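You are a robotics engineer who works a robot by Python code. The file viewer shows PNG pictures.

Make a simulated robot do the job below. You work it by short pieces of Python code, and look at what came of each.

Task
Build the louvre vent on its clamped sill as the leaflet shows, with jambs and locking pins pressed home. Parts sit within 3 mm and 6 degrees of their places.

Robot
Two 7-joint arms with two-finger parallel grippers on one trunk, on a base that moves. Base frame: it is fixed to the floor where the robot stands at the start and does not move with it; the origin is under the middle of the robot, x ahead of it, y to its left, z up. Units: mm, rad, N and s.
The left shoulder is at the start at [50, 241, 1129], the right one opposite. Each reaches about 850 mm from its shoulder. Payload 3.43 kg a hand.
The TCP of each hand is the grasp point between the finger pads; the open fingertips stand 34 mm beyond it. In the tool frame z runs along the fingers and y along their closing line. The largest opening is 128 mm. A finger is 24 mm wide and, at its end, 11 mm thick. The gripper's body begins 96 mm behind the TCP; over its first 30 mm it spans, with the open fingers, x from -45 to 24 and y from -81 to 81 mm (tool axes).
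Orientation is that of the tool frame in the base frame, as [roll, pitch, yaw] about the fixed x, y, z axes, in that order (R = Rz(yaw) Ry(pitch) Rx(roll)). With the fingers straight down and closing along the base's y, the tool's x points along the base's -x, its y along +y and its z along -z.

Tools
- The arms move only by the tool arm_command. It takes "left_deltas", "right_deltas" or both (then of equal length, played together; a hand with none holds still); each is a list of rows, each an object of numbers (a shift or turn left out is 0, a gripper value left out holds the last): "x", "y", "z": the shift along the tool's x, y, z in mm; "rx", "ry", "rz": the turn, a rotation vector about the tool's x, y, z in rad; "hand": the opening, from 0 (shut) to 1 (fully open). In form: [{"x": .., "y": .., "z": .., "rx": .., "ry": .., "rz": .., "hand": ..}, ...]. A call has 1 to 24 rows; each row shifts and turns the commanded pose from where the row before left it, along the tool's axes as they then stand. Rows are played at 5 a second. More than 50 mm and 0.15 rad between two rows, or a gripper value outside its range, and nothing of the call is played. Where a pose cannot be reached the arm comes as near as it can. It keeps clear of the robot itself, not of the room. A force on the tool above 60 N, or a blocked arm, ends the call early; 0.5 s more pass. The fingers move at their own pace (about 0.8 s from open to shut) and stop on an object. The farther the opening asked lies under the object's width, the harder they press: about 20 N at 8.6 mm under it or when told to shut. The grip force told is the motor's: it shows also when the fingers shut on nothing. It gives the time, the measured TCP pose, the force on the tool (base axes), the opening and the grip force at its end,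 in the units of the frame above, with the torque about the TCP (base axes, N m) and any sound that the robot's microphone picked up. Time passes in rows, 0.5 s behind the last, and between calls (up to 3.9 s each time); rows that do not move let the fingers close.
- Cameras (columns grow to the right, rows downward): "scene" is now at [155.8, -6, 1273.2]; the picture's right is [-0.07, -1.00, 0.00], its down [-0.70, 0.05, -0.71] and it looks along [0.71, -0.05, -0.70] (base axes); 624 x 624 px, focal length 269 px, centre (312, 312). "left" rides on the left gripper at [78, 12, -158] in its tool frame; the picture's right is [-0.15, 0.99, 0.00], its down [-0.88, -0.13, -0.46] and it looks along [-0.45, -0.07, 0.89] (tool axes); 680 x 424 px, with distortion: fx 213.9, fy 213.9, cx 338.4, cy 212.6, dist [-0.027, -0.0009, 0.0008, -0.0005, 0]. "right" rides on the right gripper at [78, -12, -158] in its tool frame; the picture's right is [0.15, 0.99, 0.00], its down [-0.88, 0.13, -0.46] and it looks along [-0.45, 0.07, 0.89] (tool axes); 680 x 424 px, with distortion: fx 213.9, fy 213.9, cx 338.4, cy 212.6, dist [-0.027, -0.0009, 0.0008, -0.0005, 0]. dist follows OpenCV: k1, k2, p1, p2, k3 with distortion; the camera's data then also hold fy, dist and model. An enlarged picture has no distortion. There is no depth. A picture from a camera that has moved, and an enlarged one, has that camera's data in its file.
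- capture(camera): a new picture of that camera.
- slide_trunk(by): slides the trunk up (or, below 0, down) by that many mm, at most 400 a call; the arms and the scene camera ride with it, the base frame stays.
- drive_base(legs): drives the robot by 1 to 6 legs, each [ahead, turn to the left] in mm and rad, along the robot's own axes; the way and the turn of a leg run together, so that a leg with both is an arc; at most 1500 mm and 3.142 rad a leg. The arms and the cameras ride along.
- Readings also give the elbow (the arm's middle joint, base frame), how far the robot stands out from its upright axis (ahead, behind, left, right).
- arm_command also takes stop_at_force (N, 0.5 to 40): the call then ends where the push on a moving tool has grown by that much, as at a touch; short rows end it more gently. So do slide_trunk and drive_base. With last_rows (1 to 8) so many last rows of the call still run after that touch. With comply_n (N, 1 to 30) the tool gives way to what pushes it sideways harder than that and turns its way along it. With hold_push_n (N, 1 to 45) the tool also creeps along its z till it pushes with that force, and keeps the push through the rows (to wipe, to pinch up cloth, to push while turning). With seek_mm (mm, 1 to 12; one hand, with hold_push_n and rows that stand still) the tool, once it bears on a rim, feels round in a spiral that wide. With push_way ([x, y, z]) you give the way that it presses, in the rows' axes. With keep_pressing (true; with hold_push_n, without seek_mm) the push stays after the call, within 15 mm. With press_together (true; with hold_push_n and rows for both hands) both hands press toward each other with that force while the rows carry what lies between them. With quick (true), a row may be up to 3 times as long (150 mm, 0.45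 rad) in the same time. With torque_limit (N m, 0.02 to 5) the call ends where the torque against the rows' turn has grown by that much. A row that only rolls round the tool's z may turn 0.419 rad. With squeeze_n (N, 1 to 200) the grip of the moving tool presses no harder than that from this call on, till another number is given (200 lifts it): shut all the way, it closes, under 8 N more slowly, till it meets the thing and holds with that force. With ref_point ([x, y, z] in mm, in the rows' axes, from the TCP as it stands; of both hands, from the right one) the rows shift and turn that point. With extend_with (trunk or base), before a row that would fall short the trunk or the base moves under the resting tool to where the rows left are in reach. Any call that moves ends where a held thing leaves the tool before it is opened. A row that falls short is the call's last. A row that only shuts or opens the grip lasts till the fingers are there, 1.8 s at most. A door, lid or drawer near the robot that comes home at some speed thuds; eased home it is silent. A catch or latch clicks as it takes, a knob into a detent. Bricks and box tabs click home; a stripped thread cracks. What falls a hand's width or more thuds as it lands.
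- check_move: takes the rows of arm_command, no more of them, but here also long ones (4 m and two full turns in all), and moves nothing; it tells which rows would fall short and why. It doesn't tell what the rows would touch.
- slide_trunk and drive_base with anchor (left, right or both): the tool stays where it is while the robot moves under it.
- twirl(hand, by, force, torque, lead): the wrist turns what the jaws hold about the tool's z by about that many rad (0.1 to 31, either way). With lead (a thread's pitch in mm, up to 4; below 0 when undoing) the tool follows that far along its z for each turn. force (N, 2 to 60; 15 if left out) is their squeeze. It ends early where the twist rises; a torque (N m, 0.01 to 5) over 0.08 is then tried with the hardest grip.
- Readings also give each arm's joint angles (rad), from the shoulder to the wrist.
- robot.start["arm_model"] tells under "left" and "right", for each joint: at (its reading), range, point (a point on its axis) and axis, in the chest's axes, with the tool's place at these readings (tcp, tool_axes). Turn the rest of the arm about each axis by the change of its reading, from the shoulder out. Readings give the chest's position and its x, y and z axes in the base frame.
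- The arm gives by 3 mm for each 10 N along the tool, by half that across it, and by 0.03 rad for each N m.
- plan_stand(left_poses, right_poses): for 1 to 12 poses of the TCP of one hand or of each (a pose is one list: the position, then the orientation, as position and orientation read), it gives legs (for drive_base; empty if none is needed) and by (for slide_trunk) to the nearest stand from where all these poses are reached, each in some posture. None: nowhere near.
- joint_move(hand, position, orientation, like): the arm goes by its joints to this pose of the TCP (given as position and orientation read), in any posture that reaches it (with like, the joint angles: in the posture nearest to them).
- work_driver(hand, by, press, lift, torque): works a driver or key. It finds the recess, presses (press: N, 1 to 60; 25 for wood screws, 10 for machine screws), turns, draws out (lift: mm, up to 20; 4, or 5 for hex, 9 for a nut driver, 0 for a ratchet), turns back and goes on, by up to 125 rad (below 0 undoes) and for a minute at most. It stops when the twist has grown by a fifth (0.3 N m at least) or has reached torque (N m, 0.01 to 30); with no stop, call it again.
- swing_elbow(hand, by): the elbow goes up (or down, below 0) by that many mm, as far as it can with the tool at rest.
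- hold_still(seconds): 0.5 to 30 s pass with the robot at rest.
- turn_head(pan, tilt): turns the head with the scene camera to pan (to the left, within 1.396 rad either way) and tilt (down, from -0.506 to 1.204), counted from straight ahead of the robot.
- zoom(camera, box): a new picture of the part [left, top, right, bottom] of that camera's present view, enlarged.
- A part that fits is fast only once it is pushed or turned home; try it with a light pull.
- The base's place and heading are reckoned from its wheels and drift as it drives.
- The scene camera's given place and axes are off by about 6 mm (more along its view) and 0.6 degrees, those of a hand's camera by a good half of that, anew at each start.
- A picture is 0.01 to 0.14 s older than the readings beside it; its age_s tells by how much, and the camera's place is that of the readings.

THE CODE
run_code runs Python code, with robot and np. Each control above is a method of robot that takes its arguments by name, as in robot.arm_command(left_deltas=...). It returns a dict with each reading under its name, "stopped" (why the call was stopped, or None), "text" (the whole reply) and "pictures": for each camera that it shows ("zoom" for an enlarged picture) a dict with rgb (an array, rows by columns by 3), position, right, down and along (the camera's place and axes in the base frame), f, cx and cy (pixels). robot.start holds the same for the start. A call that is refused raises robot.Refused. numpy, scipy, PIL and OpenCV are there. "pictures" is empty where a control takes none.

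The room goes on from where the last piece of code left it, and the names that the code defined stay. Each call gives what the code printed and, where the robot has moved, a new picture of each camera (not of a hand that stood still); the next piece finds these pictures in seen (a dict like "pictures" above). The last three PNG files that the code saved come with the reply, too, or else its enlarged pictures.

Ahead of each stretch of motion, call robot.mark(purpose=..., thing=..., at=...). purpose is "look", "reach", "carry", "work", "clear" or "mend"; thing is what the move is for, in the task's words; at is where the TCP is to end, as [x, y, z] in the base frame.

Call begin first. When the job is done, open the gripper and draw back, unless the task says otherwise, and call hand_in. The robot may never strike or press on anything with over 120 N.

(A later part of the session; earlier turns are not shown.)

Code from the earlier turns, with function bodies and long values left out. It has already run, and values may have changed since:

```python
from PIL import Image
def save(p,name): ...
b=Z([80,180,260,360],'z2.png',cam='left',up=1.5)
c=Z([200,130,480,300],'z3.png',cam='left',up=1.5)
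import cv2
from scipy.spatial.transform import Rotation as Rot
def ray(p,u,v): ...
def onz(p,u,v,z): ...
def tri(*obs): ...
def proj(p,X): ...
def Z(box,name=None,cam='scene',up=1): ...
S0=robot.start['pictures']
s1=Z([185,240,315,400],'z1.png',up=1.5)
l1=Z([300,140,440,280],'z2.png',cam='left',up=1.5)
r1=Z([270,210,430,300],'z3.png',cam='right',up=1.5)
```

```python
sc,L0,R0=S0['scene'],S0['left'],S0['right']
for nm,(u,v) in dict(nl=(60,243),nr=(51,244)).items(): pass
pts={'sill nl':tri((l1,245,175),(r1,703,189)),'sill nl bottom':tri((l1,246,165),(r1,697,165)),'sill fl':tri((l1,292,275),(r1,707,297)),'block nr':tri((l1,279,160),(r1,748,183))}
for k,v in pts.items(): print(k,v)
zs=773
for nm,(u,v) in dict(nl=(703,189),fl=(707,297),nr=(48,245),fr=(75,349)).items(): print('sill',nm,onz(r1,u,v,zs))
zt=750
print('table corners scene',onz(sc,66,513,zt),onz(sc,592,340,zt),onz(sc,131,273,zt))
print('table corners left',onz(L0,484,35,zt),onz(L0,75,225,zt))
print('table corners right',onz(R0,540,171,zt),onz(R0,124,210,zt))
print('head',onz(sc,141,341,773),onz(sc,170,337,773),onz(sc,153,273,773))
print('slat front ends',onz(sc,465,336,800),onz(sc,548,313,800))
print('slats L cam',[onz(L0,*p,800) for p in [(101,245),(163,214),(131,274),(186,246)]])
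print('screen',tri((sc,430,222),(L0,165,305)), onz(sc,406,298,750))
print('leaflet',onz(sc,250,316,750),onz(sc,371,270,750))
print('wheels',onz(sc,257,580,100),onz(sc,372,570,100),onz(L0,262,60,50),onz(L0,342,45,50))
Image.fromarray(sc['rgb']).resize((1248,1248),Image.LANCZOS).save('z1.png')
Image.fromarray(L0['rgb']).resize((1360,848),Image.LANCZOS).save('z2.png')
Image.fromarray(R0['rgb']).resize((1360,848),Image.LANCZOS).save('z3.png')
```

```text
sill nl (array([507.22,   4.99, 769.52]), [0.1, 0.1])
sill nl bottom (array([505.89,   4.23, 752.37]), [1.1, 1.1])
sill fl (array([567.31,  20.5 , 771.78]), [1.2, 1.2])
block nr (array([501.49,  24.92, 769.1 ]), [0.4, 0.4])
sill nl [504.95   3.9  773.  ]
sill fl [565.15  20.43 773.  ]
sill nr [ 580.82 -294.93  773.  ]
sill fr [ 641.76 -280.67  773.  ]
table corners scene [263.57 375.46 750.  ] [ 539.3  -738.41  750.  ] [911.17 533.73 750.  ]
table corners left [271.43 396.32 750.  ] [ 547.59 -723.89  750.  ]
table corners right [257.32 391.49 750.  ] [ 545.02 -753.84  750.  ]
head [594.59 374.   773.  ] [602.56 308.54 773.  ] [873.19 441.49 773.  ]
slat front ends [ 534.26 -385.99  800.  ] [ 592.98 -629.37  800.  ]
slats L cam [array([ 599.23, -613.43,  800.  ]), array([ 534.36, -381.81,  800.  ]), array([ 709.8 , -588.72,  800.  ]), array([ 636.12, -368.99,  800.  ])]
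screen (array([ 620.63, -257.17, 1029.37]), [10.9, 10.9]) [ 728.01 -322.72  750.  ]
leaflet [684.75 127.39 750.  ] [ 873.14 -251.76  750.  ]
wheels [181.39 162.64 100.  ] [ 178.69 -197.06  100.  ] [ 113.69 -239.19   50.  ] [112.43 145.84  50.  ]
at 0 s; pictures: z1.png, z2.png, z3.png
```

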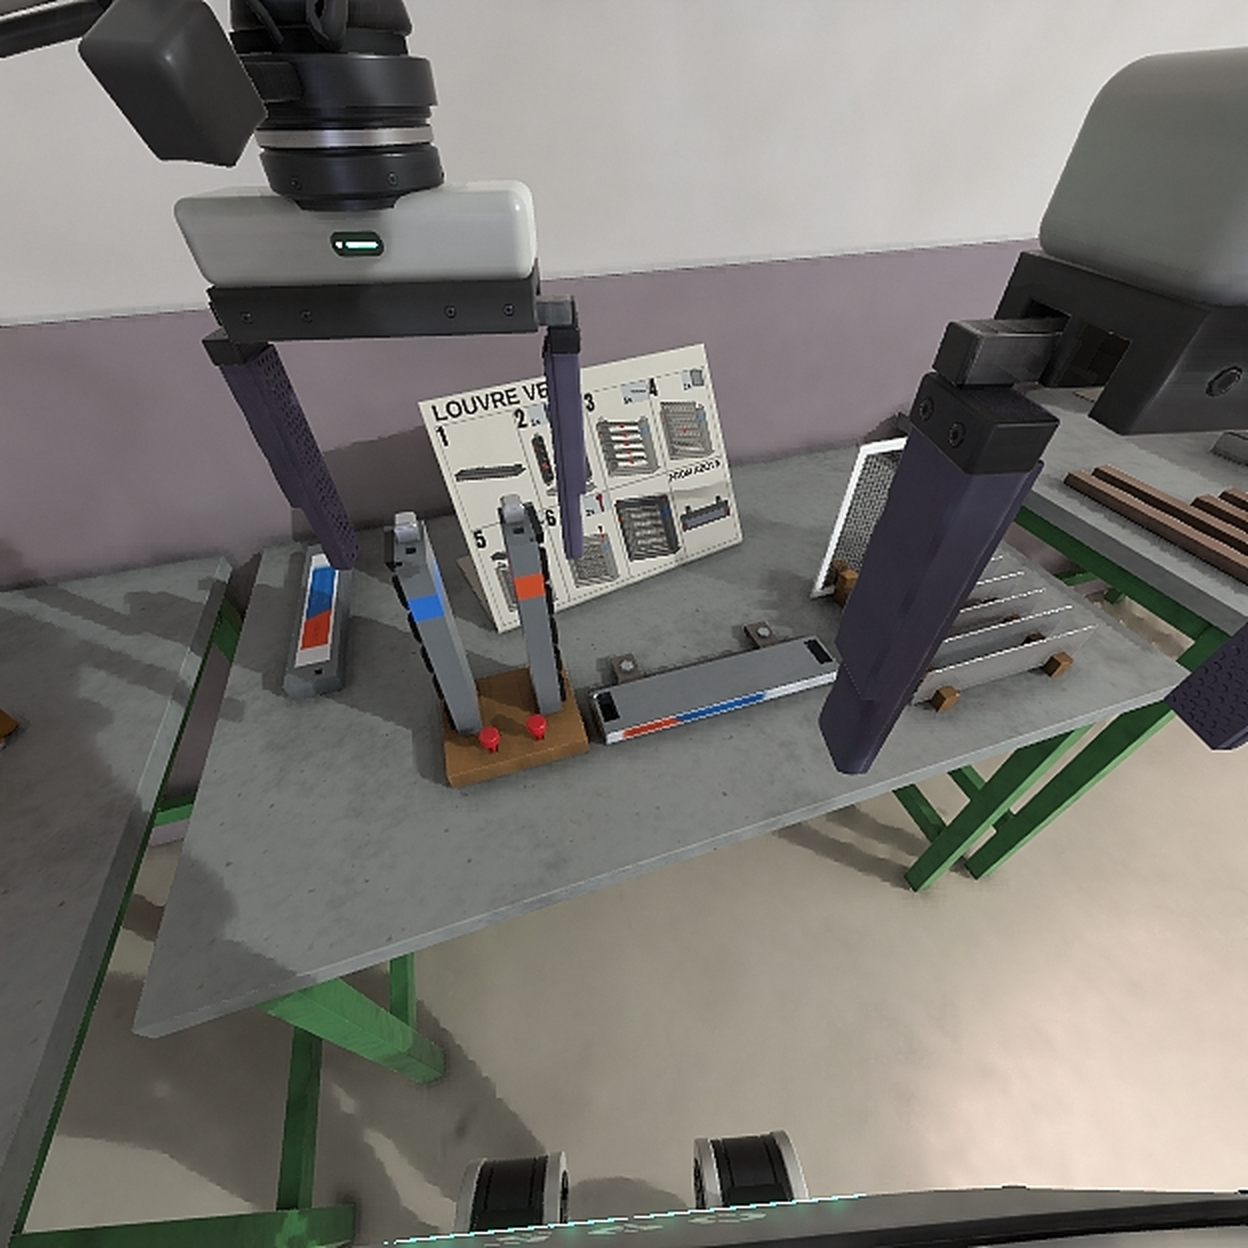

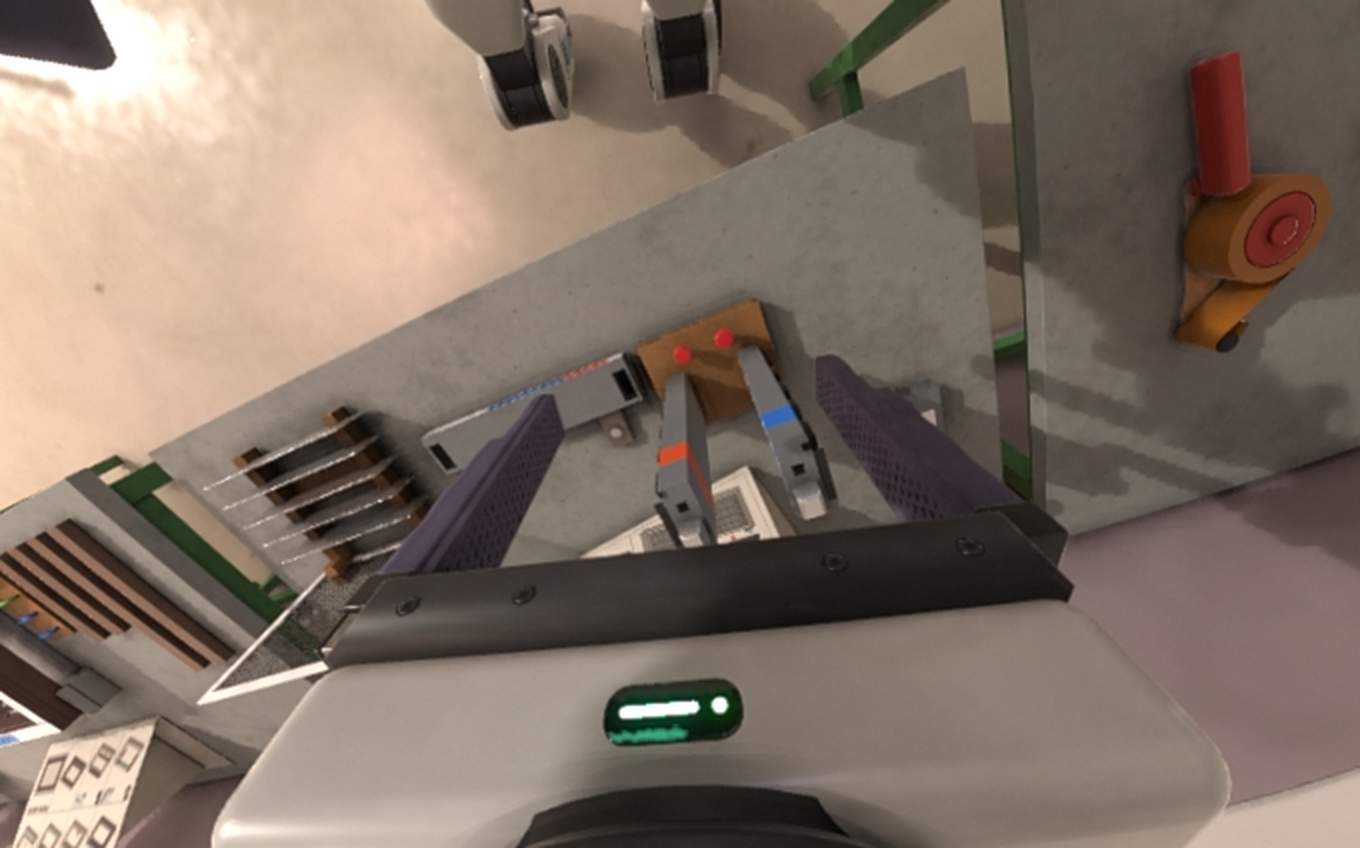

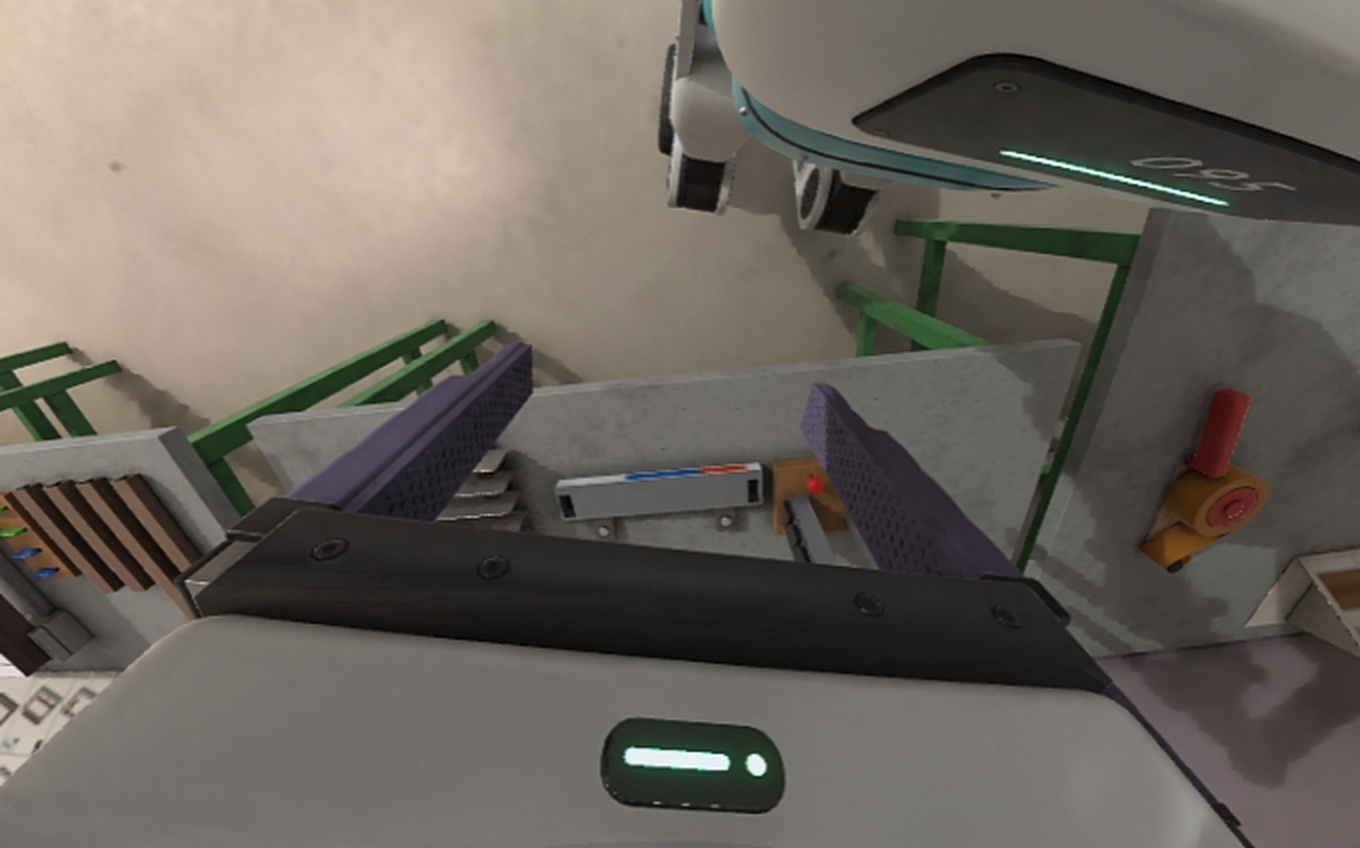

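```python
import time
from scipy.optimize import least_squares
AM=robot.start['arm_model']
def fk(hand,q,full=False):
    m=AM[hand]; R=np.eye(3); t=np.zeros(3); P=[]
    for i in range(7):
        a=np.array(m['axis'][i]);a=a/np.linalg.norm(a);p=np.array(m['point'][i])
        P.append(R@p+t)
        th=q[i]-m['at'][i]; K=np.array([[0,-a[2],a[1]],[a[2],0,-a[0]],[-a[1],a[0],0]])
        Ri=np.eye(3)+np.sin(th)*K+(1-np.cos(th))*K@K
        t=R@(p-Ri@p)+t; R=R@Ri
    out=(R@np.array(m['tcp'])+t, R@np.array(m['tool_axes']).T)
    return out+(np.array(P),) if full else out
def ik(hand,p,R,q0,w=0.02):
    rg=np.array(AM[hand]['range']); mid=rg.mean(1); hw=(rg[:,1]-rg[:,0])/2
    def f(q):
        a,B=fk(hand,q)
        return np.r_[(a-p)/10,Rot.from_matrix(B@R.T).as_rotvec()*30,w*((q-mid)/hw)**3*10,w*(q-q0)]
    s=least_squares(f,np.clip(q0,rg[:,0]+1e-3,rg[:,1]-1e-3),bounds=(rg[:,0],rg[:,1]),max_nfev=60)
    a,B=fk(hand,s.x)
    return s.x,np.linalg.norm(a-p),np.linalg.norm(Rot.from_matrix(B@R.T).as_rotvec()),np.min(np.minimum(s.x-rg[:,0],rg[:,1]-s.x))
def Rz(a): return Rot.from_euler('z',a,degrees=True).as_matrix()
def Ry(a): return Rot.from_euler('y',a,degrees=True).as_matrix()
def Rx(a): return Rot.from_euler('x',a,degrees=True).as_matrix()
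DOWN=np.diag([-1.,1,-1])
def ori(yaw=0,fwd=0,left=0):
    # in bench frame: yaw about z, then fingers tilted forward (+u) by fwd, toward +v by left
    return Rx(left)@Ry(-fwd)@Rz(yaw)@DOWN
def test(hand,stand,p,R,zc=1130,q0=None):
    u,v,h=stand; T=Rz(-h)
    pc=T@(np.array(p,float)-[u,v,zc]); Rc=T@R
    q,e,er,mg=ik(hand,pc,Rc,np.array(AM[hand]['at']) if q0 is None else q0)
    return q,round(e,1),round(er,3),round(mg,2),fk(hand,q,True)[2][[3,5]].round()
t0=time.time()
for stand in [(90,-200,0),(90,-200,-10)]:
  print('stand',stand)
  for hand,nm,p,R in [('left','red pick',(570,-80,975),ori(0)),('left','red put',(522,-133,975),ori(0)),('left','blue pick',(570,20,975),ori(0)),('left','blue put',(522,-413,1010),ori(0)),
    ('left','blue put yaw90',(522,-413,1010),ori(-90)),('left','blue put tilt',(522,-413,1010),ori(0,25)),
    ('left','head pick',(810,190,785),ori(0,30)),('left','head put',(522,-273,1050),Rz(-90)@ori(0,30)),
    ('right','slat pick+',(425,-625,820),ori(90)),('right','slat pick-',(425,-625,820),ori(-90)),
    ('right','slat put+ lo',(470,-273,860),ori(90,45)),('right','slat put- lo',(470,-273,860),ori(-90,45)),
    ('right','slat put+ hi',(450,-273,1040),ori(90,45)),('right','slat put- hi',(450,-273,1040),ori(-90,45)),
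    ('right','screen pick+',(627,-625,990),ori(90)),('right','screen pick-',(627,-625,990),ori(-90)),
    ('right','screen put+',(497,-273,1240),ori(90)),('right','screen put-',(497,-273,1240),ori(-90))]:
    q,e,er,mg,P=test(hand,stand,p,R); print(nm,q,e,er,mg,P.ravel())
print(time.time()-t0)
```

```text
stand (90, -200, 0)
red pick [ 1.91  0.5  -1.78  1.6  -1.28  1.52 -2.08] 0.0 0.0 0.48 [317. 372.  90. 480. 120.  81.]
red put [ 1.94  0.41 -1.77  1.72 -1.24  1.48 -1.88] 0.0 0.0 0.53 [324. 347. 102. 432.  67.  81.]
blue pick [ 1.91  0.76 -1.78  1.68 -1.33  1.57 -2.25] 0.0 0.0 0.43 [276. 441.  75. 480. 220.  81.]
blue put [ 1.87 -0.4  -1.57  0.87 -1.29  1.6  -1.86] 22.7 0.059 0.0 [ 315.  102.   81.  419. -179.  113.]
blue put yaw90 [ 1.75 -0.34 -1.4   1.2  -1.57  1.66 -3.  ] 56.2 0.212 0.0 [ 331.  120.   53.  354. -175.  104.]
blue put tilt [ 1.89 -0.4  -1.57  1.17 -1.69  1.55 -1.57] 9.0 0.024 0.0 [ 313.  102.   88.  331. -198.   93.]
head pick [ 1.36  0.59 -1.68  0.69 -1.58  0.77 -3.  ] 0.8 0.003 0.0 [ 312.  398.  -59.  601.  389. -141.]
head put [ 1.57  0.29 -1.17  1.84 -1.57  1.45 -3.  ] 36.4 0.162 0.0 [353. 311.   8. 371.  34. 123.]
slat pick+ [-0.66  2.57 -0.5   2.09 -2.86 -0.19 -2.59] 27.5 0.137 0.0 [ 219. -418.  191.  296. -455.  -97.]
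slat pick- [-0.36  1.84 -0.06  2.07 -1.54  1.08 -1.04] 0.0 0.0 0.45 [  97. -541.   68.  335. -425.  -74.]
slat put+ lo [-1.15  2.57  0.88  2.51 -2.49  1.23 -2.56] 57.9 0.146 0.0 [ 300. -397.   97.  247. -147.  -61.]
slat put- lo [-1.15  2.57  0.88  2.51 -2.49  1.23  0.58] 58.0 0.146 0.0 [ 300. -397.   97.  247. -147.  -61.]
slat put+ hi [-1.07  2.57  1.57  2.51 -1.82  1.61 -2.79] 23.8 0.062 0.0 [ 287. -393.  131.  210. -106.   88.]
slat put- hi [-1.07  2.57  1.57  2.51 -1.82  1.61  0.35] 23.8 0.062 0.0 [ 287. -393.  131.  210. -106.   88.]
screen pick+ [-1.15  2.57 -0.24  0.42 -2.86 -1.65 -2.19] 91.0 0.316 0.0 [ 293. -414.   87.  538. -588.   85.]
screen pick- [-0.89  2.37  0.63  1.18 -0.97  1.41 -1.44] 0.0 0.0 0.19 [ 240. -448.  134.  537. -425.   96.]
screen put+ [-1.1   2.57  2.07  1.81 -1.01  1.99 -3.  ] 95.4 0.278 0.0 [ 286. -395.  130.  311. -149.  300.]
screen put- [-0.78  2.57  1.57  1.58 -0.88  1.81 -0.43] 58.7 0.148 0.0 [ 241. -393.  192.  366. -151.  319.]
stand (90, -200, -10)
red pick [ 1.93  0.77 -1.78  1.79 -1.31  1.56 -1.97] 0.0 0.0 0.45 [272. 443.  80. 452. 202.  81.]
red put [ 1.96  0.66 -1.78  1.91 -1.27  1.51 -1.76] 0.0 0.0 0.5 [290. 415.  94. 414. 141.  81.]
blue pick [ 1.93  1.05 -1.76  1.86 -1.37  1.64 -2.17] 0.0 0.0 0.37 [212. 500.  56. 434. 300.  81.]
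blue put [ 1.91 -0.3  -1.69  0.87 -1.18  1.62 -1.81] 0.0 0.0 0.11 [ 325.  132.   95.  462. -135.  116.]
blue put yaw90 [ 1.71 -0.17 -1.37  1.24 -1.57  1.74 -3.  ] 38.2 0.14 0.0 [ 349.  169.   45.  408. -119.  110.]
blue put tilt [ 2.   -0.25 -1.72  1.29 -1.53  1.5  -1.44] 0.0 0.0 0.15 [ 320.  144.  120.  364. -152.   94.]
head pick [ 1.29  0.96 -1.59  1.01 -1.74  0.77 -2.83] 0.0 0.0 0.17 [ 237.  483.  -54.  525.  489. -141.]
head put [ 1.47  0.46 -1.03  1.93 -1.57  1.56 -3.  ] 23.7 0.1 0.0 [335. 364. -18. 382. 105. 127.]
slat pick+ [-0.75  2.57 -0.23  2.16 -2.47  0.08 -3.  ] 45.2 0.243 0.0 [ 239. -414.  176.  318. -383. -113.]
slat pick- [-0.85  2.19  0.36  1.93 -1.34  0.9  -1.09] 0.0 0.0 0.3 [ 202. -489.  108.  404. -360.  -74.]
slat put+ lo [-1.15  2.57  0.92  2.48 -2.52  1.08 -2.71] 81.5 0.183 0.0 [ 300. -397.   98.  256. -141.  -53.]
slat put- lo [-1.15  2.57  0.92  2.48 -2.52  1.08  0.44] 81.6 0.183 0.0 [ 300. -397.   98.  256. -141.  -53.]
slat put+ hi [-1.12  2.57  1.57  2.49 -1.92  1.45 -2.94] 42.2 0.109 0.0 [ 293. -393.  119.  221. -104.   83.]
slat put- hi [-1.12  2.57  1.57  2.49 -1.92  1.45  0.2 ] 42.2 0.11 0.0 [ 293. -393.  119.  221. -104.   83.]
screen pick+ [-0.78  2.57 -0.08  1.31 -2.86 -0.89 -2.42] 81.1 0.55 0.0 [ 247. -411.  169.  496. -485.   18.]
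screen pick- [-1.15  2.57  1.02  0.97 -1.11  1.51 -1.46] 6.1 0.016 0.0 [ 300. -396.  100.  593. -327.   96.]
screen put+ [-1.06  2.57  2.01  1.93 -1.03  1.77 -3.  ] 130.9 0.429 0.0 [ 282. -395.  138.  283. -129.  278.]
screen put- [-0.79  2.57  1.57  1.66 -0.86  1.66 -0.54] 96.8 0.252 0.0 [ 242. -393.  191.  354. -137.  303.]
2.995507001876831
at 0 s; pictures: none, as the robot has not moved
```

```python
rng=np.random.default_rng(0)
def alltest(hand,stand,p,R,zc=1130,n=14):
    rg=np.array(AM[hand]['range']); out=[]
    for i in range(n):
        q0=rng.uniform(rg[:,0],rg[:,1]); 
        if i<n-4: q0[0]=rng.uniform(0.3,2.2); q0[1]=rng.uniform(0,1)
        q,e,er,mg,P=test(hand,stand,p,R,zc,q0)
        if e<1 and er<.01 and not any(np.abs(q-o[0]).max()<0.7 for o in out): out.append((q,mg,P))
    return sorted(out,key=lambda o:-o[1])
stand=(80,-200,0)
for hand,nm,p,R in [('left','red pick',(570,-80,975),ori(0)),('left','head put',(522,-273,1050),Rz(-90)@ori(0,30)),
    ('right','slat pick+',(425,-625,820),ori(90)),('right','slat pick-',(425,-625,820),ori(-90)),
    ('right','slat put+ lo',(470,-273,860),ori(90,45)),('right','slat put- lo',(470,-273,860),ori(-90,45)),
    ('right','slat put+ hi',(450,-273,1040),ori(90,45)),('right','slat put- hi',(450,-273,1040),ori(-90,45)),
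    ('right','screen pick+',(627,-625,990),ori(90)),('right','screen pick-',(627,-625,990),ori(-90)),
    ('right','screen put+',(497,-273,1240),ori(90)),('right','screen put-',(497,-273,1240),ori(-90))]:
    print(nm)
    for q,mg,P in alltest(hand,stand,p,R): print('   ',q,mg,P.ravel())
```

```text
red pick
    [ 1.9   0.48 -1.78  1.55 -1.28  1.52 -2.11] 0.48 [319. 368.  89. 490. 120.  81.]
    [ 1.85  0.49 -1.7   1.55  1.81 -1.58  1.05] 0.43 [323. 370.  74. 490. 120.  81.]
head put
    [ 1.71  0.32 -1.36  1.59  1.85 -1.31 -0.27] 0.69 [347. 320.  47. 442.  45. 124.]
    [ 2.16  0.29 -1.93  1.59 -0.75  0.94  2.63] 0.38 [306. 311. 161. 442.  45. 124.]
    [ 2.59 -0.07 -2.57  1.59 -2.84 -0.8  -1.25] 0.0 [226. 209. 254. 442.  45. 124.]
slat pick+
    [ 0.72  1.53 -0.95  2.03 -1.7   1.38  2.08] 0.48 [  78. -550.  -15.  345. -425.  -74.]
    [ 0.73  1.53 -0.96  2.03  1.44 -1.38 -1.06] 0.48 [  78. -550.  -14.  345. -425.  -74.]
    [-0.46  1.82  0.06  2.03  1.6  -1.1  -1.05] 0.48 [ 103. -541.   61.  345. -425.  -74.]
    [ 2.06 -0.16  2.32  2.03  1.33  0.8  -0.01] 0.24 [ 329. -207.  132.  345. -425.  -74.]
slat pick-
    [ 0.95  1.53 -1.19  2.03 -1.7   1.37 -1.06] 0.48 [  79. -550.  -12.  345. -425.  -74.]
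    [ 0.45  1.51 -0.67  2.03  1.43 -1.4   2.07] 0.48 [  77. -550.  -20.  345. -425.  -74.]
    [-0.47  2.04 -0.08  2.03  1.75 -0.87  2.06] 0.48 [ 131. -518.  116.  345. -425.  -74.]
    [ 2.02 -0.19  2.29  2.03 -1.77 -0.85 -0.03] 0.21 [ 332. -197.  122.  345. -425.  -74.]
    [ 1.01 -0.4   1.25  2.03 -1.13 -1.86  0.09] 0.0 [ 301. -138. -151.  345. -425.  -74.]
    [ 0.91 -0.36  1.14  2.03  2.09  1.95 -3.  ] 0.0 [ 288. -148. -176.  345. -425.  -74.]
slat put+ lo
    [ 1.63  0.32 -2.06  2.39  0.6  -1.66  0.63] 0.13 [ 350. -322.    8.  223.  -73. -103.]
    [-0.01 -0.02 -0.76  2.39 -0.53 -1.74 -1.09] 0.13 [  63. -221. -310.  223.  -73. -103.]
    [-0.12 -0.15 -0.7   2.39  2.53  1.64  1.9 ] 0.13 [  28. -182. -304.  223.  -73. -103.]
    [ 1.91  0.13 -2.27  2.39 -2.42  1.45 -2.24] 0.13 [ 346. -267.   91.  223.  -73. -103.]
slat put- lo
    [-0.1  -0.13 -0.71  2.39  2.54  1.66 -1.21] 0.13 [  34. -190. -306.  223.  -73. -103.]
    [ 1.66  0.31 -2.08  2.39 -2.53  1.65  0.66] 0.13 [ 351. -318.   16.  223.  -73. -103.]
    [-0.06 -0.08 -0.73  2.39 -0.58 -1.69  1.98] 0.13 [  45. -203. -308.  223.  -73. -103.]
    [ 1.83  0.2  -2.21  2.39  0.69 -1.52 -2.32] 0.13 [ 350. -286.   67.  223.  -73. -103.]
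slat put+ hi
    [ 2.26  0.4  -1.74  2.47  1.35 -1.51  0.51] 0.05 [ 278. -344.  184.  203.  -73.   77.]
    [ 2.34  0.38 -1.8   2.47 -1.77  1.44 -2.62] 0.05 [ 265. -340.  201.  203.  -73.   77.]
slat put- hi
    [ 2.29  0.39 -1.76  2.47 -1.78  1.49  0.52] 0.05 [ 274. -342.  190.  203.  -73.   77.]
screen pick+
    [ 1.88  0.89 -1.78  1.12 -1.41  1.68  1.79] 0.33 [ 252. -469.   60.  547. -425.   96.]
    [ 1.86  0.89 -1.74  1.12  1.71 -1.69 -1.35] 0.31 [ 252. -470.   56.  547. -425.   96.]
    [ 1.99 -0.15  2.    1.12  1.04  1.46  0.73] 0.25 [ 335. -213.  119.  547. -425.   96.]
    [-0.96  2.37  0.75  1.12  2.11 -1.45 -1.44] 0.19 [ 248. -448.  121.  547. -425.   96.]
    [-0.92  2.41  0.64  1.12 -0.95  1.41  1.68] 0.16 [ 249. -440.  131.  547. -425.   96.]
screen pick-
    [ 1.9   0.89 -1.82  1.12 -1.39  1.67 -1.36] 0.34 [ 251. -469.   64.  547. -425.   96.]
    [ 1.86  0.89 -1.74  1.12  1.71 -1.7   1.79] 0.31 [ 252. -470.   56.  547. -425.   96.]
    [ 1.98 -0.16  1.98  1.12  1.06  1.47 -2.42] 0.25 [ 336. -211.  116.  547. -425.   96.]
    [ 1.84 -0.19  1.71  1.12 -1.85 -1.61  0.66] 0.21 [ 348. -201.   79.  547. -425.   96.]
    [-0.96  2.37  0.75  1.12  2.11 -1.45  1.7 ] 0.19 [ 248. -448.  121.  547. -425.   96.]
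    [-0.92  2.41  0.64  1.12 -0.95  1.41 -1.46] 0.16 [ 249. -440.  131.  547. -425.   96.]
screen put+
    [ 2.39  0.25 -1.68  1.16  2.29 -1.95 -0.55] 0.05 [ 260. -297.  221.  417.  -73.  346.]
screen put-
    [ 2.47  0.23 -1.83  1.16 -0.75  1.89 -0.62] 0.11 [ 244. -293.  237.  417.  -73.  346.]
    [ 2.44  0.24 -1.77  1.16  2.35 -1.92  2.55] 0.09 [ 250. -295.  231.  417.  -73.  346.]
at 0 s; pictures: none, as the robot has not moved
```

```python
TH=14.1
def uv(p): return Rz(-TH)@np.array(p,float)
s2=Z([395,205,565,375],None,up=1.6)
l2=Z([80,180,260,360],None,cam='left',up=1.5)
s3=Z([115,255,215,355],'z1.png',up=1.5)
for i,(a,b) in enumerate([((899,633),(281,224)),((824,577),(319,258)),((752,525),(355,290)),((685,477),(389,320)),((623,433),(424,349))]):
    X,e=tri((s2,*a),(l2,*b)); print('slat right end',i,uv(X),e, uv(onz(l2,*b,810)))
X,e=tri((s2,408,772),(l2,569,91)); print('slat0 left end',uv(X),e,uv(onz(l2,569,91,810)))
print('slat0 left bottom',uv(onz(s2,355,862,752)))
print('screen BL',uv(onz(s2,62,549,752)))
for z in (950,970,990): print(z,'screen TL',uv(onz(s2,203,103,z)),'TR',uv(onz(l2,260,601,z)))
r2=Z([420,140,680,330],'z2.png',cam='right',up=1.5)
r3=Z([300,0,600,186],'z3.png',cam='right',up=1.5)
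```

```text
slat right end 0 [ 435.74 -789.15  772.73] [4.4, 4.4] [ 429.84 -722.42  810.  ]
slat right end 1 [ 475.5  -791.68  771.48] [4.3, 4.3] [ 466.14 -723.07  810.  ]
slat right end 2 [ 514.7  -791.06  771.86] [4.0, 4.0] [ 502.24 -723.53  810.  ]
slat right end 3 [ 553.23 -789.6   772.62] [3.7, 3.7] [ 537.94 -723.78  810.  ]
slat right end 4 [ 595.66 -795.68  767.78] [3.7, 3.7] [ 574.94 -722.31  810.  ]
slat0 left end [ 429.18 -493.31  776.42] [23.0, 23.0] [ 424.18 -430.12  810.  ]
slat0 left bottom [ 418.28 -494.81  752.  ]
screen BL [ 624.46 -486.34  752.  ]
950 screen TL [ 684.91 -540.57  950.  ] TR [ 666.22 -830.15  950.  ]
970 screen TL [ 651.79 -509.83  970.  ] TR [ 647.65 -778.3   970.  ]
990 screen TL [ 618.67 -479.09  990.  ] TR [ 629.08 -726.45  990.  ]
at 0 s; pictures: z1.png, z2.png, z3.png
```

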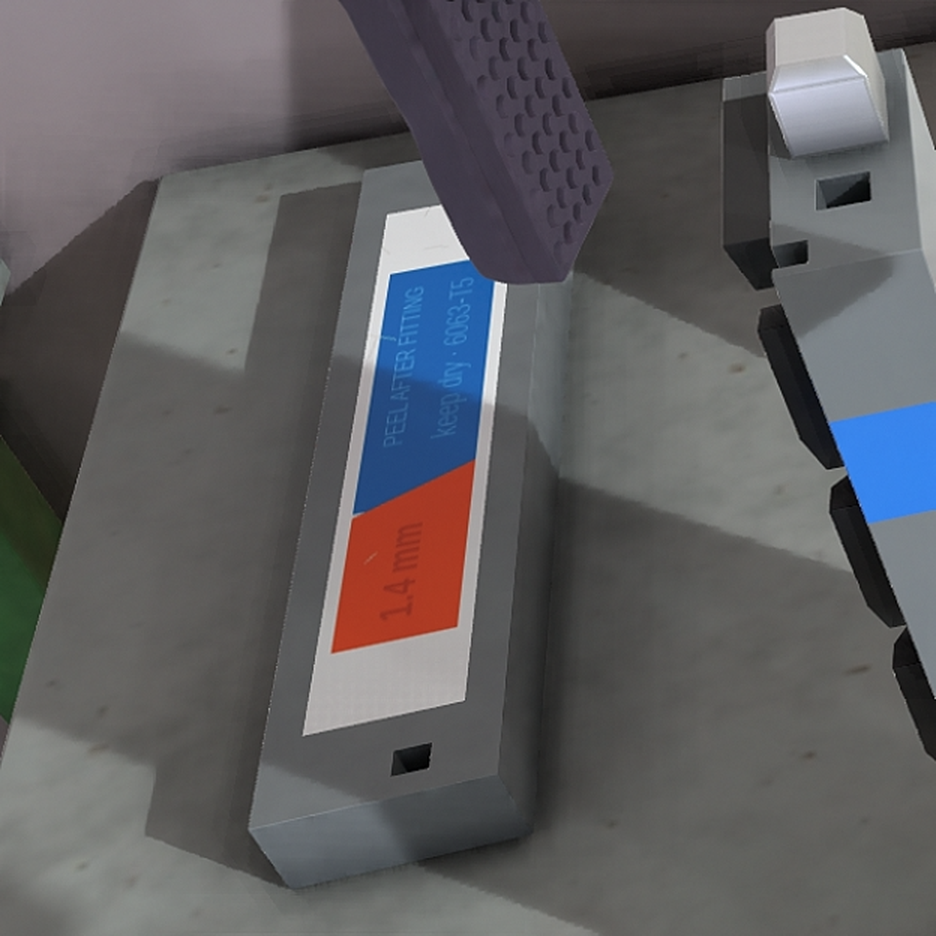

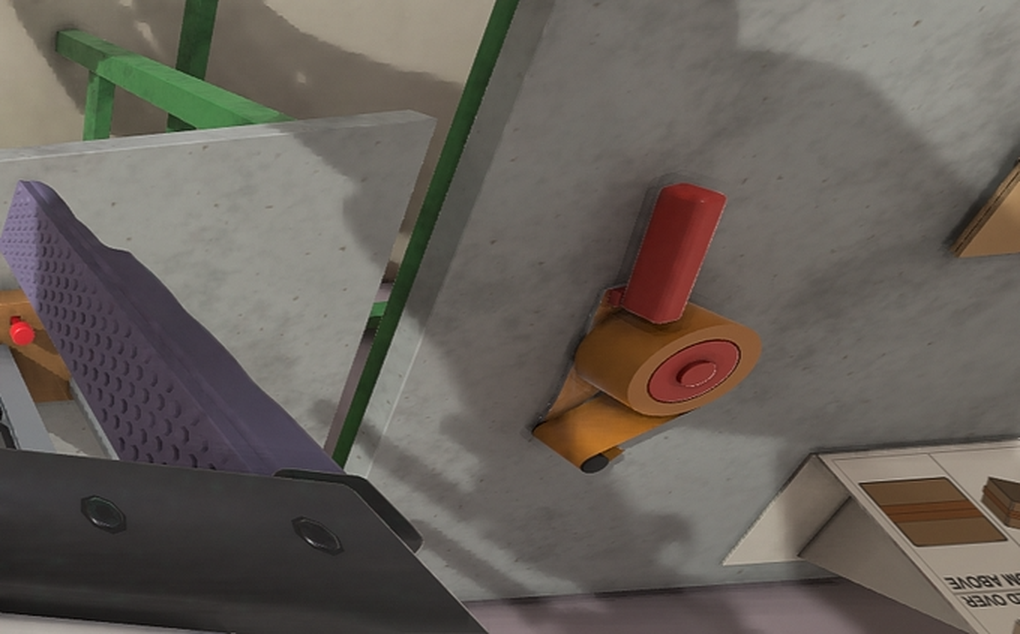

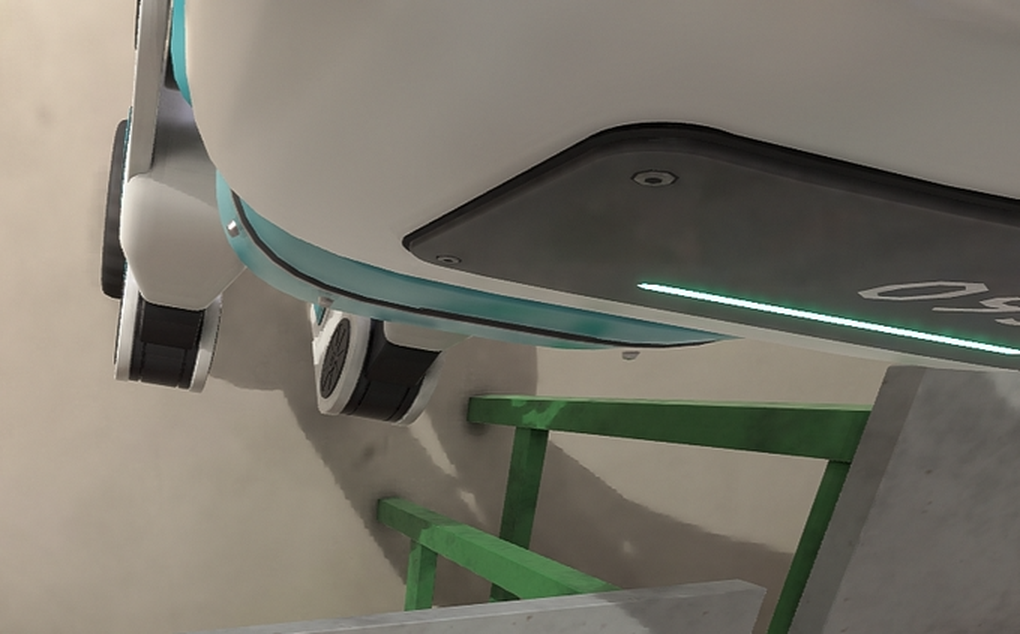

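```python
QL=np.array([1.9,0.5,-1.78,1.55,-1.28,1.52,-2.1]); QR=np.array([1.7,0.6,-1.7,1.6,-1.5,1.5,-0.8])
def rep(stand,lst,zc=1130):
    print('stand',stand,zc)
    for hand,nm,p,R,*q0 in lst:
        q,e,er,mg,P=test(hand,stand,p,R,zc,q0=np.array(q0[0]) if q0 else (QL if hand=='left' else QR)); print('  %-14s'%nm,q,e,er,mg,P.ravel())
A=[('left','red pick',(575,-80,975),ori(0,20)),('left','red put',(522,-133,1010),ori(0,20)),('left','blue pick',(575,20,975),ori(0,20)),('left','blue put',(522,-413,1010),ori(0,20)),('left','blue put0',(522,-413,1010),ori(0,0)),
 ('right','slat pick n',(425,-610,820),ori(-90)),('right','slat pick f',(570,-610,820),ori(-90)),
 ('right','slat lo',(492,-273,840),ori(-90,45)),('right','slat lo pre',(446,-273,886),ori(-90,45)),
 ('right','slat hi',(492,-273,1015),ori(-90,45)),('right','slat hi pre',(446,-273,1061),ori(-90,45))]
for st in [(20,-240,0),(20,-300,0),(0,-240,-8),(30,-220,-8)]: rep(st,A)
B=[('right','screen pick',(625,-610,1005),ori(-90)),('right','screen put hi',(497,-273,1270),ori(-90)),('right','screen put lo',(497,-273,1025),ori(-90)),
 ('left','head pick',(810,190,790),ori(0,35),[1.3,.6,-1.7,.8,-1.6,.8,-2.8]),('left','head pick f',(810,190,790),ori(180,35),[1.3,.6,-1.7,.8,-1.6,.8,0]),
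 ('left','head put f',(522,-273,1060),Rz(-90)@ori(180,35),[1.7,.3,-1.4,1.6,-1.3,1.3,0]),('left','head put',(522,-273,1060),Rz(-90)@ori(0,35),[1.7,.3,-1.4,1.6,-1.3,1.3,-2.8]),
 ('left','pin pick',(509,0,820),ori(0)),('left','pin put L',(505,-133,1090),ori(0)),('left','pin put R',(505,-413,1090),ori(0)),('right','pin pick',(509,-47,820),ori(0)),('right','pin put R',(505,-413,1090),ori(0))]
for st in [(110,-240,0),(110,-300,0)]: rep(st,B); rep(st,B[:3],1225)
```

```text
1.67  0.91 -1.53  1.49 -1.85] 0.0 0.0 0.02 [ 317.  109.   89.  421. -173.  102.]
  blue put0      [ 1.83 -0.4  -1.57  0.63 -1.35  1.65 -2.09] 20.3 0.053 0.0 [ 319.  102.   70.  484. -146.  113.]
  slat pick n    [ 1.32  1.27 -1.52  1.91 -1.7   1.42 -0.93] 0.0 0.0 0.59 [ 156. -532.  -26.  405. -370.  -74.]
  slat pick f    [ 1.47  0.85 -1.65  1.23 -1.58  1.4  -1.19] 0.0 0.0 0.61 [ 268. -461.  -23.  550. -370.  -74.]
  slat lo        [ 1.64  0.24 -2.07  2.05 -2.5   1.42  0.5 ] 0.0 0.0 0.36 [ 355. -297.   12.  305.  -33. -123.]
  slat lo pre    [ 1.84  0.17 -2.07  2.23 -2.33  1.48  0.65] 0.0 0.0 0.28 [ 350. -278.   72.  259.  -33.  -77.]
  slat hi        [ 2.08  0.32 -1.85  2.12 -1.99  1.41  0.3 ] 0.0 0.0 0.39 [ 315. -320.  141.  305.  -33.   52.]
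  slat hi pre    [ 2.24  0.32 -1.76  2.21 -1.8   1.45  0.34] 0.0 0.0 0.31 [ 288. -320.  183.  259.  -33.   98.]
stand (20, -300, 0) 1130
  red pick       [ 1.83  0.78 -1.71  1.71 -1.67  1.38 -2.2 ] 0.0 0.0 0.62 [276. 446.  57. 474. 220.  67.]
  red put        [ 1.97  0.72 -1.73  1.88 -1.58  1.44 -1.99] 0.0 0.0 0.57 [278. 431.  92. 421. 167. 102.]
  blue pick      [ 1.78  1.   -1.64  1.68 -1.67  1.39 -2.45] 0.0 0.0 0.55 [229. 492.  37. 474. 320.  67.]
  blue put       [ 1.94 -0.15 -1.71  1.22 -1.5   1.45 -1.78] 0.0 0.0 0.25 [ 334.  175.  108.  421. -113.  102.]
  blue put0      [ 1.87 -0.3  -1.68  0.71 -1.23  1.66 -2.13] 0.0 0.0 0.1 [ 328.  130.   84.  502. -113.  116.]
  slat pick n    [ 1.39  1.15 -1.6   1.98 -1.72  1.42 -0.73] 0.0 0.0 0.54 [ 192. -516.  -26.  405. -310.  -74.]
  slat pick f    [ 1.49  0.77 -1.68  1.3  -1.58  1.4  -1.04] 0.0 0.0 0.61 [ 285. -443.  -22.  550. -310.  -74.]
  slat lo        [ 1.64  0.04 -2.03  1.89 -2.41  1.43  0.52] 0.0 0.0 0.44 [ 360. -236.   11.  305.   27. -123.]
  slat lo pre    [ 1.82 -0.01 -2.01  2.06 -2.25  1.49  0.65] 0.0 0.0 0.39 [ 352. -220.   67.  259.   27.  -77.]
  slat hi        [ 2.08  0.11 -1.84  1.96 -1.94  1.41  0.34] 0.0 0.0 0.52 [ 323. -257.  147.  305.   27.   52.]
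  slat hi pre    [ 2.24  0.11 -1.75  2.04 -1.76  1.45  0.38] 0.0 0.0 0.48 [ 295. -257.  190.  259.   27.   98.]
stand (0, -240, -8) 1130
  red pick       [ 1.85  0.82 -1.73  1.75 -1.68  1.42 -2.06] 0.0 0.0 0.59 [269. 453.  59. 467. 227.  67.]
  red put        [ 1.99  0.72 -1.76  1.88 -1.58  1.47 -1.85] 0.0 0.0 0.54 [277. 430.  96. 422. 167. 102.]
  blue pick      [ 1.8   1.07 -1.65  1.77 -1.7   1.43 -2.3 ] 0.0 0.0 0.57 [212. 504.  36. 453. 326.  67.]
  blue put       [ 1.9  -0.19 -1.72  1.03 -1.52  1.49 -1.79] 0.0 0.0 0.21 [ 335.  163.   96.  461. -110.  102.]
  blue put0      [ 1.81 -0.4  -1.58  0.39 -1.39  1.73 -2.2 ] 1.2 0.003 0.0 [320. 102.  64. 539. -97. 116.]
  slat pick n    [ 1.46  0.98 -1.66  1.69 -1.65  1.4  -0.99] 0.0 0.0 0.6 [ 238. -488.  -22.  472. -307.  -74.]
  slat pick f    [ 1.48  0.49 -1.66  0.85 -1.54  1.42 -1.36] 0.0 0.0 0.59 [ 331. -371.  -28.  616. -287.  -74.]
  slat lo        [ 1.58  0.12 -1.99  1.87 -2.5   1.33  0.33] 0.0 0.0 0.36 [ 360. -261.   -4.  327.   13. -123.]
  slat lo pre    [ 1.76  0.1  -1.99  2.07 -2.36  1.41  0.46] 0.0 0.0 0.45 [ 356. -255.   50.  281.    6.  -77.]
  slat hi        [ 2.01  0.18 -1.8   1.94 -2.02  1.34  0.16] 0.0 0.0 0.58 [ 331. -279.  126.  327.   13.   52.]
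  slat hi pre    [ 2.16  0.2  -1.73  2.04 -1.86  1.38  0.2 ] 0.0 0.0 0.47 [ 307. -285.  169.  281.    6.   98.]
stand (30, -220, -8) 1130
  red pick       [ 1.87  0.8  -1.74  1.86 -1.68  1.43 -1.94] 0.0 0.0 0.58 [270. 451.  65. 440. 203.  67.]
  red put        [ 2.02  0.68 -1.76  1.96 -1.56  1.47 -1.74] 0.0 0.0 0.54 [280. 421. 107. 395. 143. 102.]
  blue pick      [ 1.82  1.09 -1.66  1.9  -1.71  1.46 -2.18] 0.0 0.0 0.55 [207. 506.  38. 426. 302.  67.]
  blue put       [ 1.92 -0.24 -1.71  1.06 -1.51  1.5  -1.71] 0.0 0.0 0.16 [ 329.  148.  100.  434. -134.  102.]
  blue put0      [ 1.83 -0.4  -1.62  0.51 -1.32  1.71 -2.08] 0.2 0.001 0.0 [ 318.  102.   71.  514. -122.  116.]
  slat pick n    [ 1.42  1.1  -1.62  1.79 -1.68  1.41 -1.  ] 0.0 0.0 0.6 [ 207. -508.  -24.  445. -331.  -74.]
  slat pick f    [ 1.48  0.64 -1.67  1.04 -1.55  1.4  -1.3 ] 0.0 0.0 0.6 [ 309. -410.  -25.  589. -311.  -74.]
  slat lo        [ 1.61  0.18 -2.03  2.01 -2.53  1.38  0.4 ] 0.0 0.0 0.33 [ 358. -278.    3.  300.  -11. -123.]
  slat lo pre    [ 1.8   0.14 -2.03  2.2  -2.38  1.44  0.55] 0.0 0.0 0.31 [ 354. -266.   61.  254.  -18.  -77.]
  slat hi        [ 2.05  0.25 -1.81  2.08 -2.01  1.36  0.23] 0.0 0.0 0.43 [ 323. -299.  135.  300.  -11.   52.]
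  slat hi pre    [ 2.2   0.27 -1.72  2.18 -1.83  1.41  0.26] 0.0 0.0 0.33 [ 297. -305.  177.  254.  -18.   98.]
stand (110, -240, 0) 1130
  screen pick    [ 1.97  0.93 -1.83  1.38 -1.35  1.68 -1.13] 0.0 0.0 0.33 [ 237. -478.   74.  515. -370.  111.]
  screen put hi  [ 2.52  0.12 -1.78  1.06 -0.68  1.95 -0.55] 0.0 0.0 0.06 [ 233. -258.  250.  387.  -33.  376.]
  screen put lo  [ 2.09  0.33 -1.74  1.77 -1.09  1.49 -0.2 ] 0.0 0.0 0.52 [ 311. -323.  146.  387.  -33.  131.]
  head pick      [ 1.31  0.78 -1.6   0.89 -1.69  0.68 -2.96] 0.0 0.0 0.04 [ 276.  445.  -62.  565.  430. -147.]
  head pick f    [ 1.24  0.78 -1.45  0.89 -1.79  0.73  0.17] 0.0 0.0 0.86 [ 273.  444.  -75.  565.  430. -147.]
  head put f     [ 1.78  0.53 -1.42  1.82 -1.18  1.18 -0.27] 0.0 0.0 0.7 [321. 382.  60. 412. 102. 123.]
  head put       [ 1.44  0.38 -0.98  1.99 -1.57  1.53 -3.  ] 35.5 0.15 0.0 [343. 342. -28. 356.  86. 129.]
  pin pick       [ 1.48  0.98 -1.71  2.03 -1.71  1.4  -2.08] 0.0 0.0 0.49 [238. 488. -20. 399. 240. -74.]
  pin put L      [ 2.22  0.53 -1.73  1.76 -1.    1.64 -1.93] 0.0 0.0 0.37 [274. 380. 165. 395. 107. 196.]
  pin put R      [ 2.13 -0.4  -1.65  0.84 -0.99  1.7  -1.89] 0.0 0.0 0.01 [ 286.  103.  147.  395. -173.  196.]
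  pin pick       [ 1.36 -0.4  -1.57  0.97 -1.77  1.52 -1.76] 2.8 0.007 0.0 [ 322. -102.  -57.  398.  189.  -74.]
  pin put R      [ 2.23  0.72 -1.75  1.83 -1.03  1.7  -2.03] 0.0 0.0 0.31 [ 247. -430.  147.  395. -173.  196.]
stand (110, -240, 0) 1225
  screen pick    [ 1.71  0.98 -1.73  1.45 -1.49  1.54 -1.1 ] 0.0 0.0 0.47 [ 238. -487.   24.  515. -370.   16.]
  screen put hi  [ 2.38  0.25 -1.73  1.44 -0.8   1.73 -0.39] 0.0 0.0 0.27 [ 263. -300.  218.  387.  -33.  281.]
  screen put lo  [ 1.87  0.34 -1.78  1.86 -1.33  1.4  -0.1 ] 0.0 0.0 0.61 [ 337. -326.   84.  387.  -33.   36.]
stand (110, -300, 0) 1130
  screen pick    [ 1.98  0.84 -1.84  1.45 -1.31  1.65 -0.99] 0.0 0.0 0.36 [ 255. -459.   83.  515. -310.  111.]
  screen put hi  [ 2.5  -0.08 -1.76  0.85 -0.68  1.98 -0.54] 0.0 0.0 0.03 [ 238. -198.  243.  387.   27.  376.]
  screen put lo  [ 2.08  0.14 -1.73  1.62 -1.07  1.48 -0.16] 0.0 0.0 0.52 [ 322. -266.  148.  387.   27.  131.]
  head pick      [ 1.37  0.83 -1.76  0.87 -1.57  0.6  -3.  ] 13.7 0.056 0.0 [ 268.  457.  -48.  551.  469. -148.]
  head pick f    [ 1.22  0.75 -1.37  0.66 -1.61  0.74 -0.16] 0.0 0.0 0.62 [ 276.  439.  -78.  565.  490. -147.]
  head put f     [ 1.77  0.71 -1.41  1.89 -1.12  1.22 -0.37] 0.0 0.0 0.63 [292. 429.  52. 412. 162. 123.]
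  head put       [ 1.26  0.39 -0.7   2.07 -1.57  1.79 -3.  ] 47.6 0.174 0.0 [332. 348. -73. 349. 137. 140.]
  pin pick       [ 1.42  1.14 -1.64  2.01 -1.72  1.41 -2.26] 0.0 0.0 0.51 [195. 515. -23. 399. 300. -74.]
  pin put L      [ 2.23  0.7  -1.75  1.83 -1.03  1.69 -2.02] 0.0 0.0 0.32 [250. 426. 150. 395. 167. 196.]
  pin put R      [ 2.16 -0.16 -1.67  1.16 -0.96  1.63 -1.83] 0.0 0.0 0.24 [ 303.  172.  167.  395. -113.  196.]
  pin pick       [ 1.36 -0.4  -1.57  1.02 -1.79  1.44 -1.72] 39.1 0.101 0.0 [ 321. -102.  -59.  385.  192.  -73.]
  pin put R      [ 2.21  0.55 -1.73  1.77 -1.    1.65 -1.94] 0.0 0.0 0.36 [ 272. -385.  162.  395. -113.  196.]
stand (110, -300, 0) 1225
  screen pick    [ 1.73  0.88 -1.75  1.52 -1.47  1.52 -0.95] 0.0 0.0 0.49 [ 260. -468.   30.  515. -310.   16.]
  screen put hi  [ 2.36  0.07 -1.71  1.27 -0.79  1.73 -0.36] 0.0 0.0 0.27 [ 270. -243.  219.  387.   27.  281.]
  screen put lo  [ 1.86  0.15 -1.76  1.7  -1.31  1.39 -0.07] 0.0 0.0 0.55 [ 348. -267.   84.  387.   27.   36.]
at 0 s; pictures: none, as the robot has not moved
```

```python
def B(p): return Rz(TH)@np.array(p,float)
tgt=B([10,-300,0]); d=tgt[:2]-np.array([2.5,-2.7]); a=np.arctan2(d[1],d[0])
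legs=[[0,float(a-0.003)],[float(np.hypot(*d)),0],[0,float(np.radians(TH)-a)]]
print(legs)
robot.mark(purpose='reach',thing='red jamb',at=[float(x) for x in B([442,-216,1113])])
r=robot.drive_base(legs=legs); print(r['text'])
```

```text
[[0, -1.2999699380392309], [296.886487445003, 0], [0, 1.5430613625704315]]
time_s: 9.0
left_position: [468.6, -95.9, 1112.8]
left_orientation: [-3.141, 0.001, -2.896]
left_force: [-1.0, 0.4, 0.4]
left_moment: [-0.03, -0.02, 0.01]
left_gripper_width: 127.6
left_gripper_force: 0.2
left_joint angles: [2.075, 0.407, -1.545, 1.525, -1.108, 1.806, -1.958]
left_elbow: [283.5, 127.2, 1271.1]
right_position: [361.1, -370.3, 1141.3]
right_orientation: [3.141, -0.002, -2.897]
right_force: [0.2, 0.9, 0.5]
right_moment: [0.0, -0.03, 0.02]
right_gripper_width: 127.9
right_gripper_force: 0.1
right_joint angles: [-0.243, 2.464, 1.038, 2.105, -0.541, 1.534, -2.028]
right_elbow: [289.4, -663.5, 1370.3]
trunk travel left (down, up): [-300.0, 101.0]
robot x, y, heading: [72.0, -284.9, 0.243]
stands out: [477.0, 280.0, 405.0, 492.0]
chest position: [68.5, -282.0, 1129.9]
chest axes: [[0.9702, 0.2424, 0.0], [-0.2424, 0.9702, 0.0002], [0.0, -0.0002, 1.0]]
head pan, tilt: [-0.07, 0.775]
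at 9 s; pictures: scene, right, left
```

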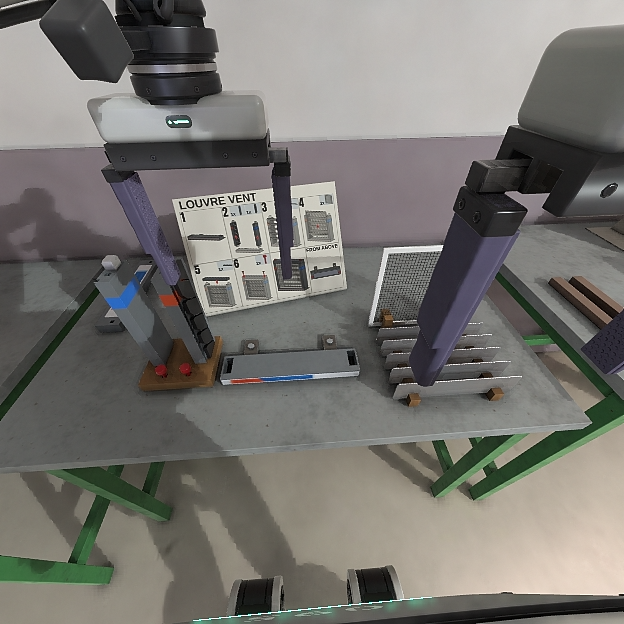

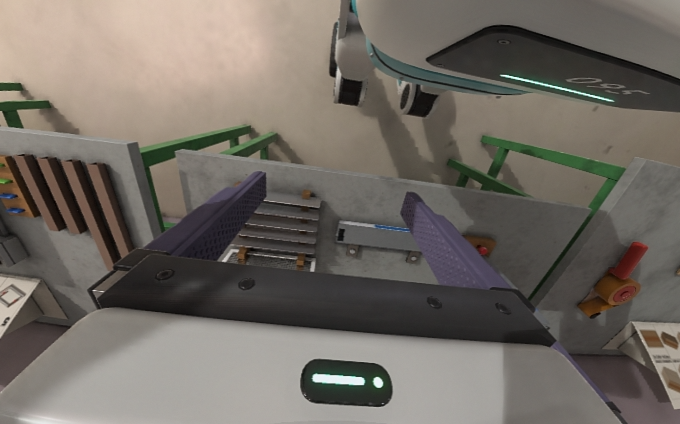

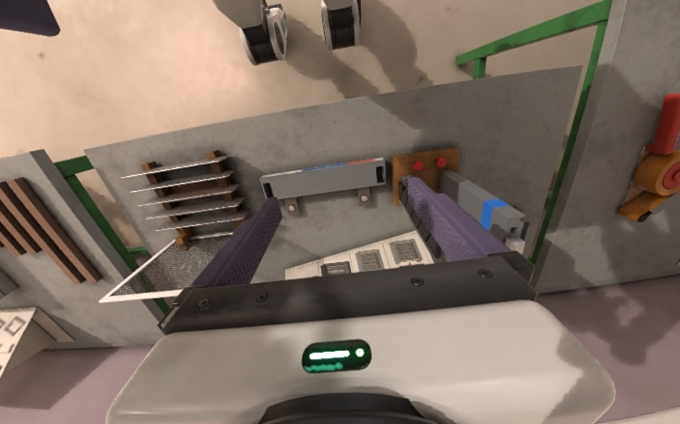

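```python
S1=dict(seen); rd1=r
a=Z([200,190,280,270],'z1.png',up=1.5)
b=Z([185,245,285,320],'z2.png',up=1.5)
c=Z([140,270,240,390],'z3.png',up=1.6)
```

```text
at 9 s; pictures: z1.png, z2.png, z3.png
```

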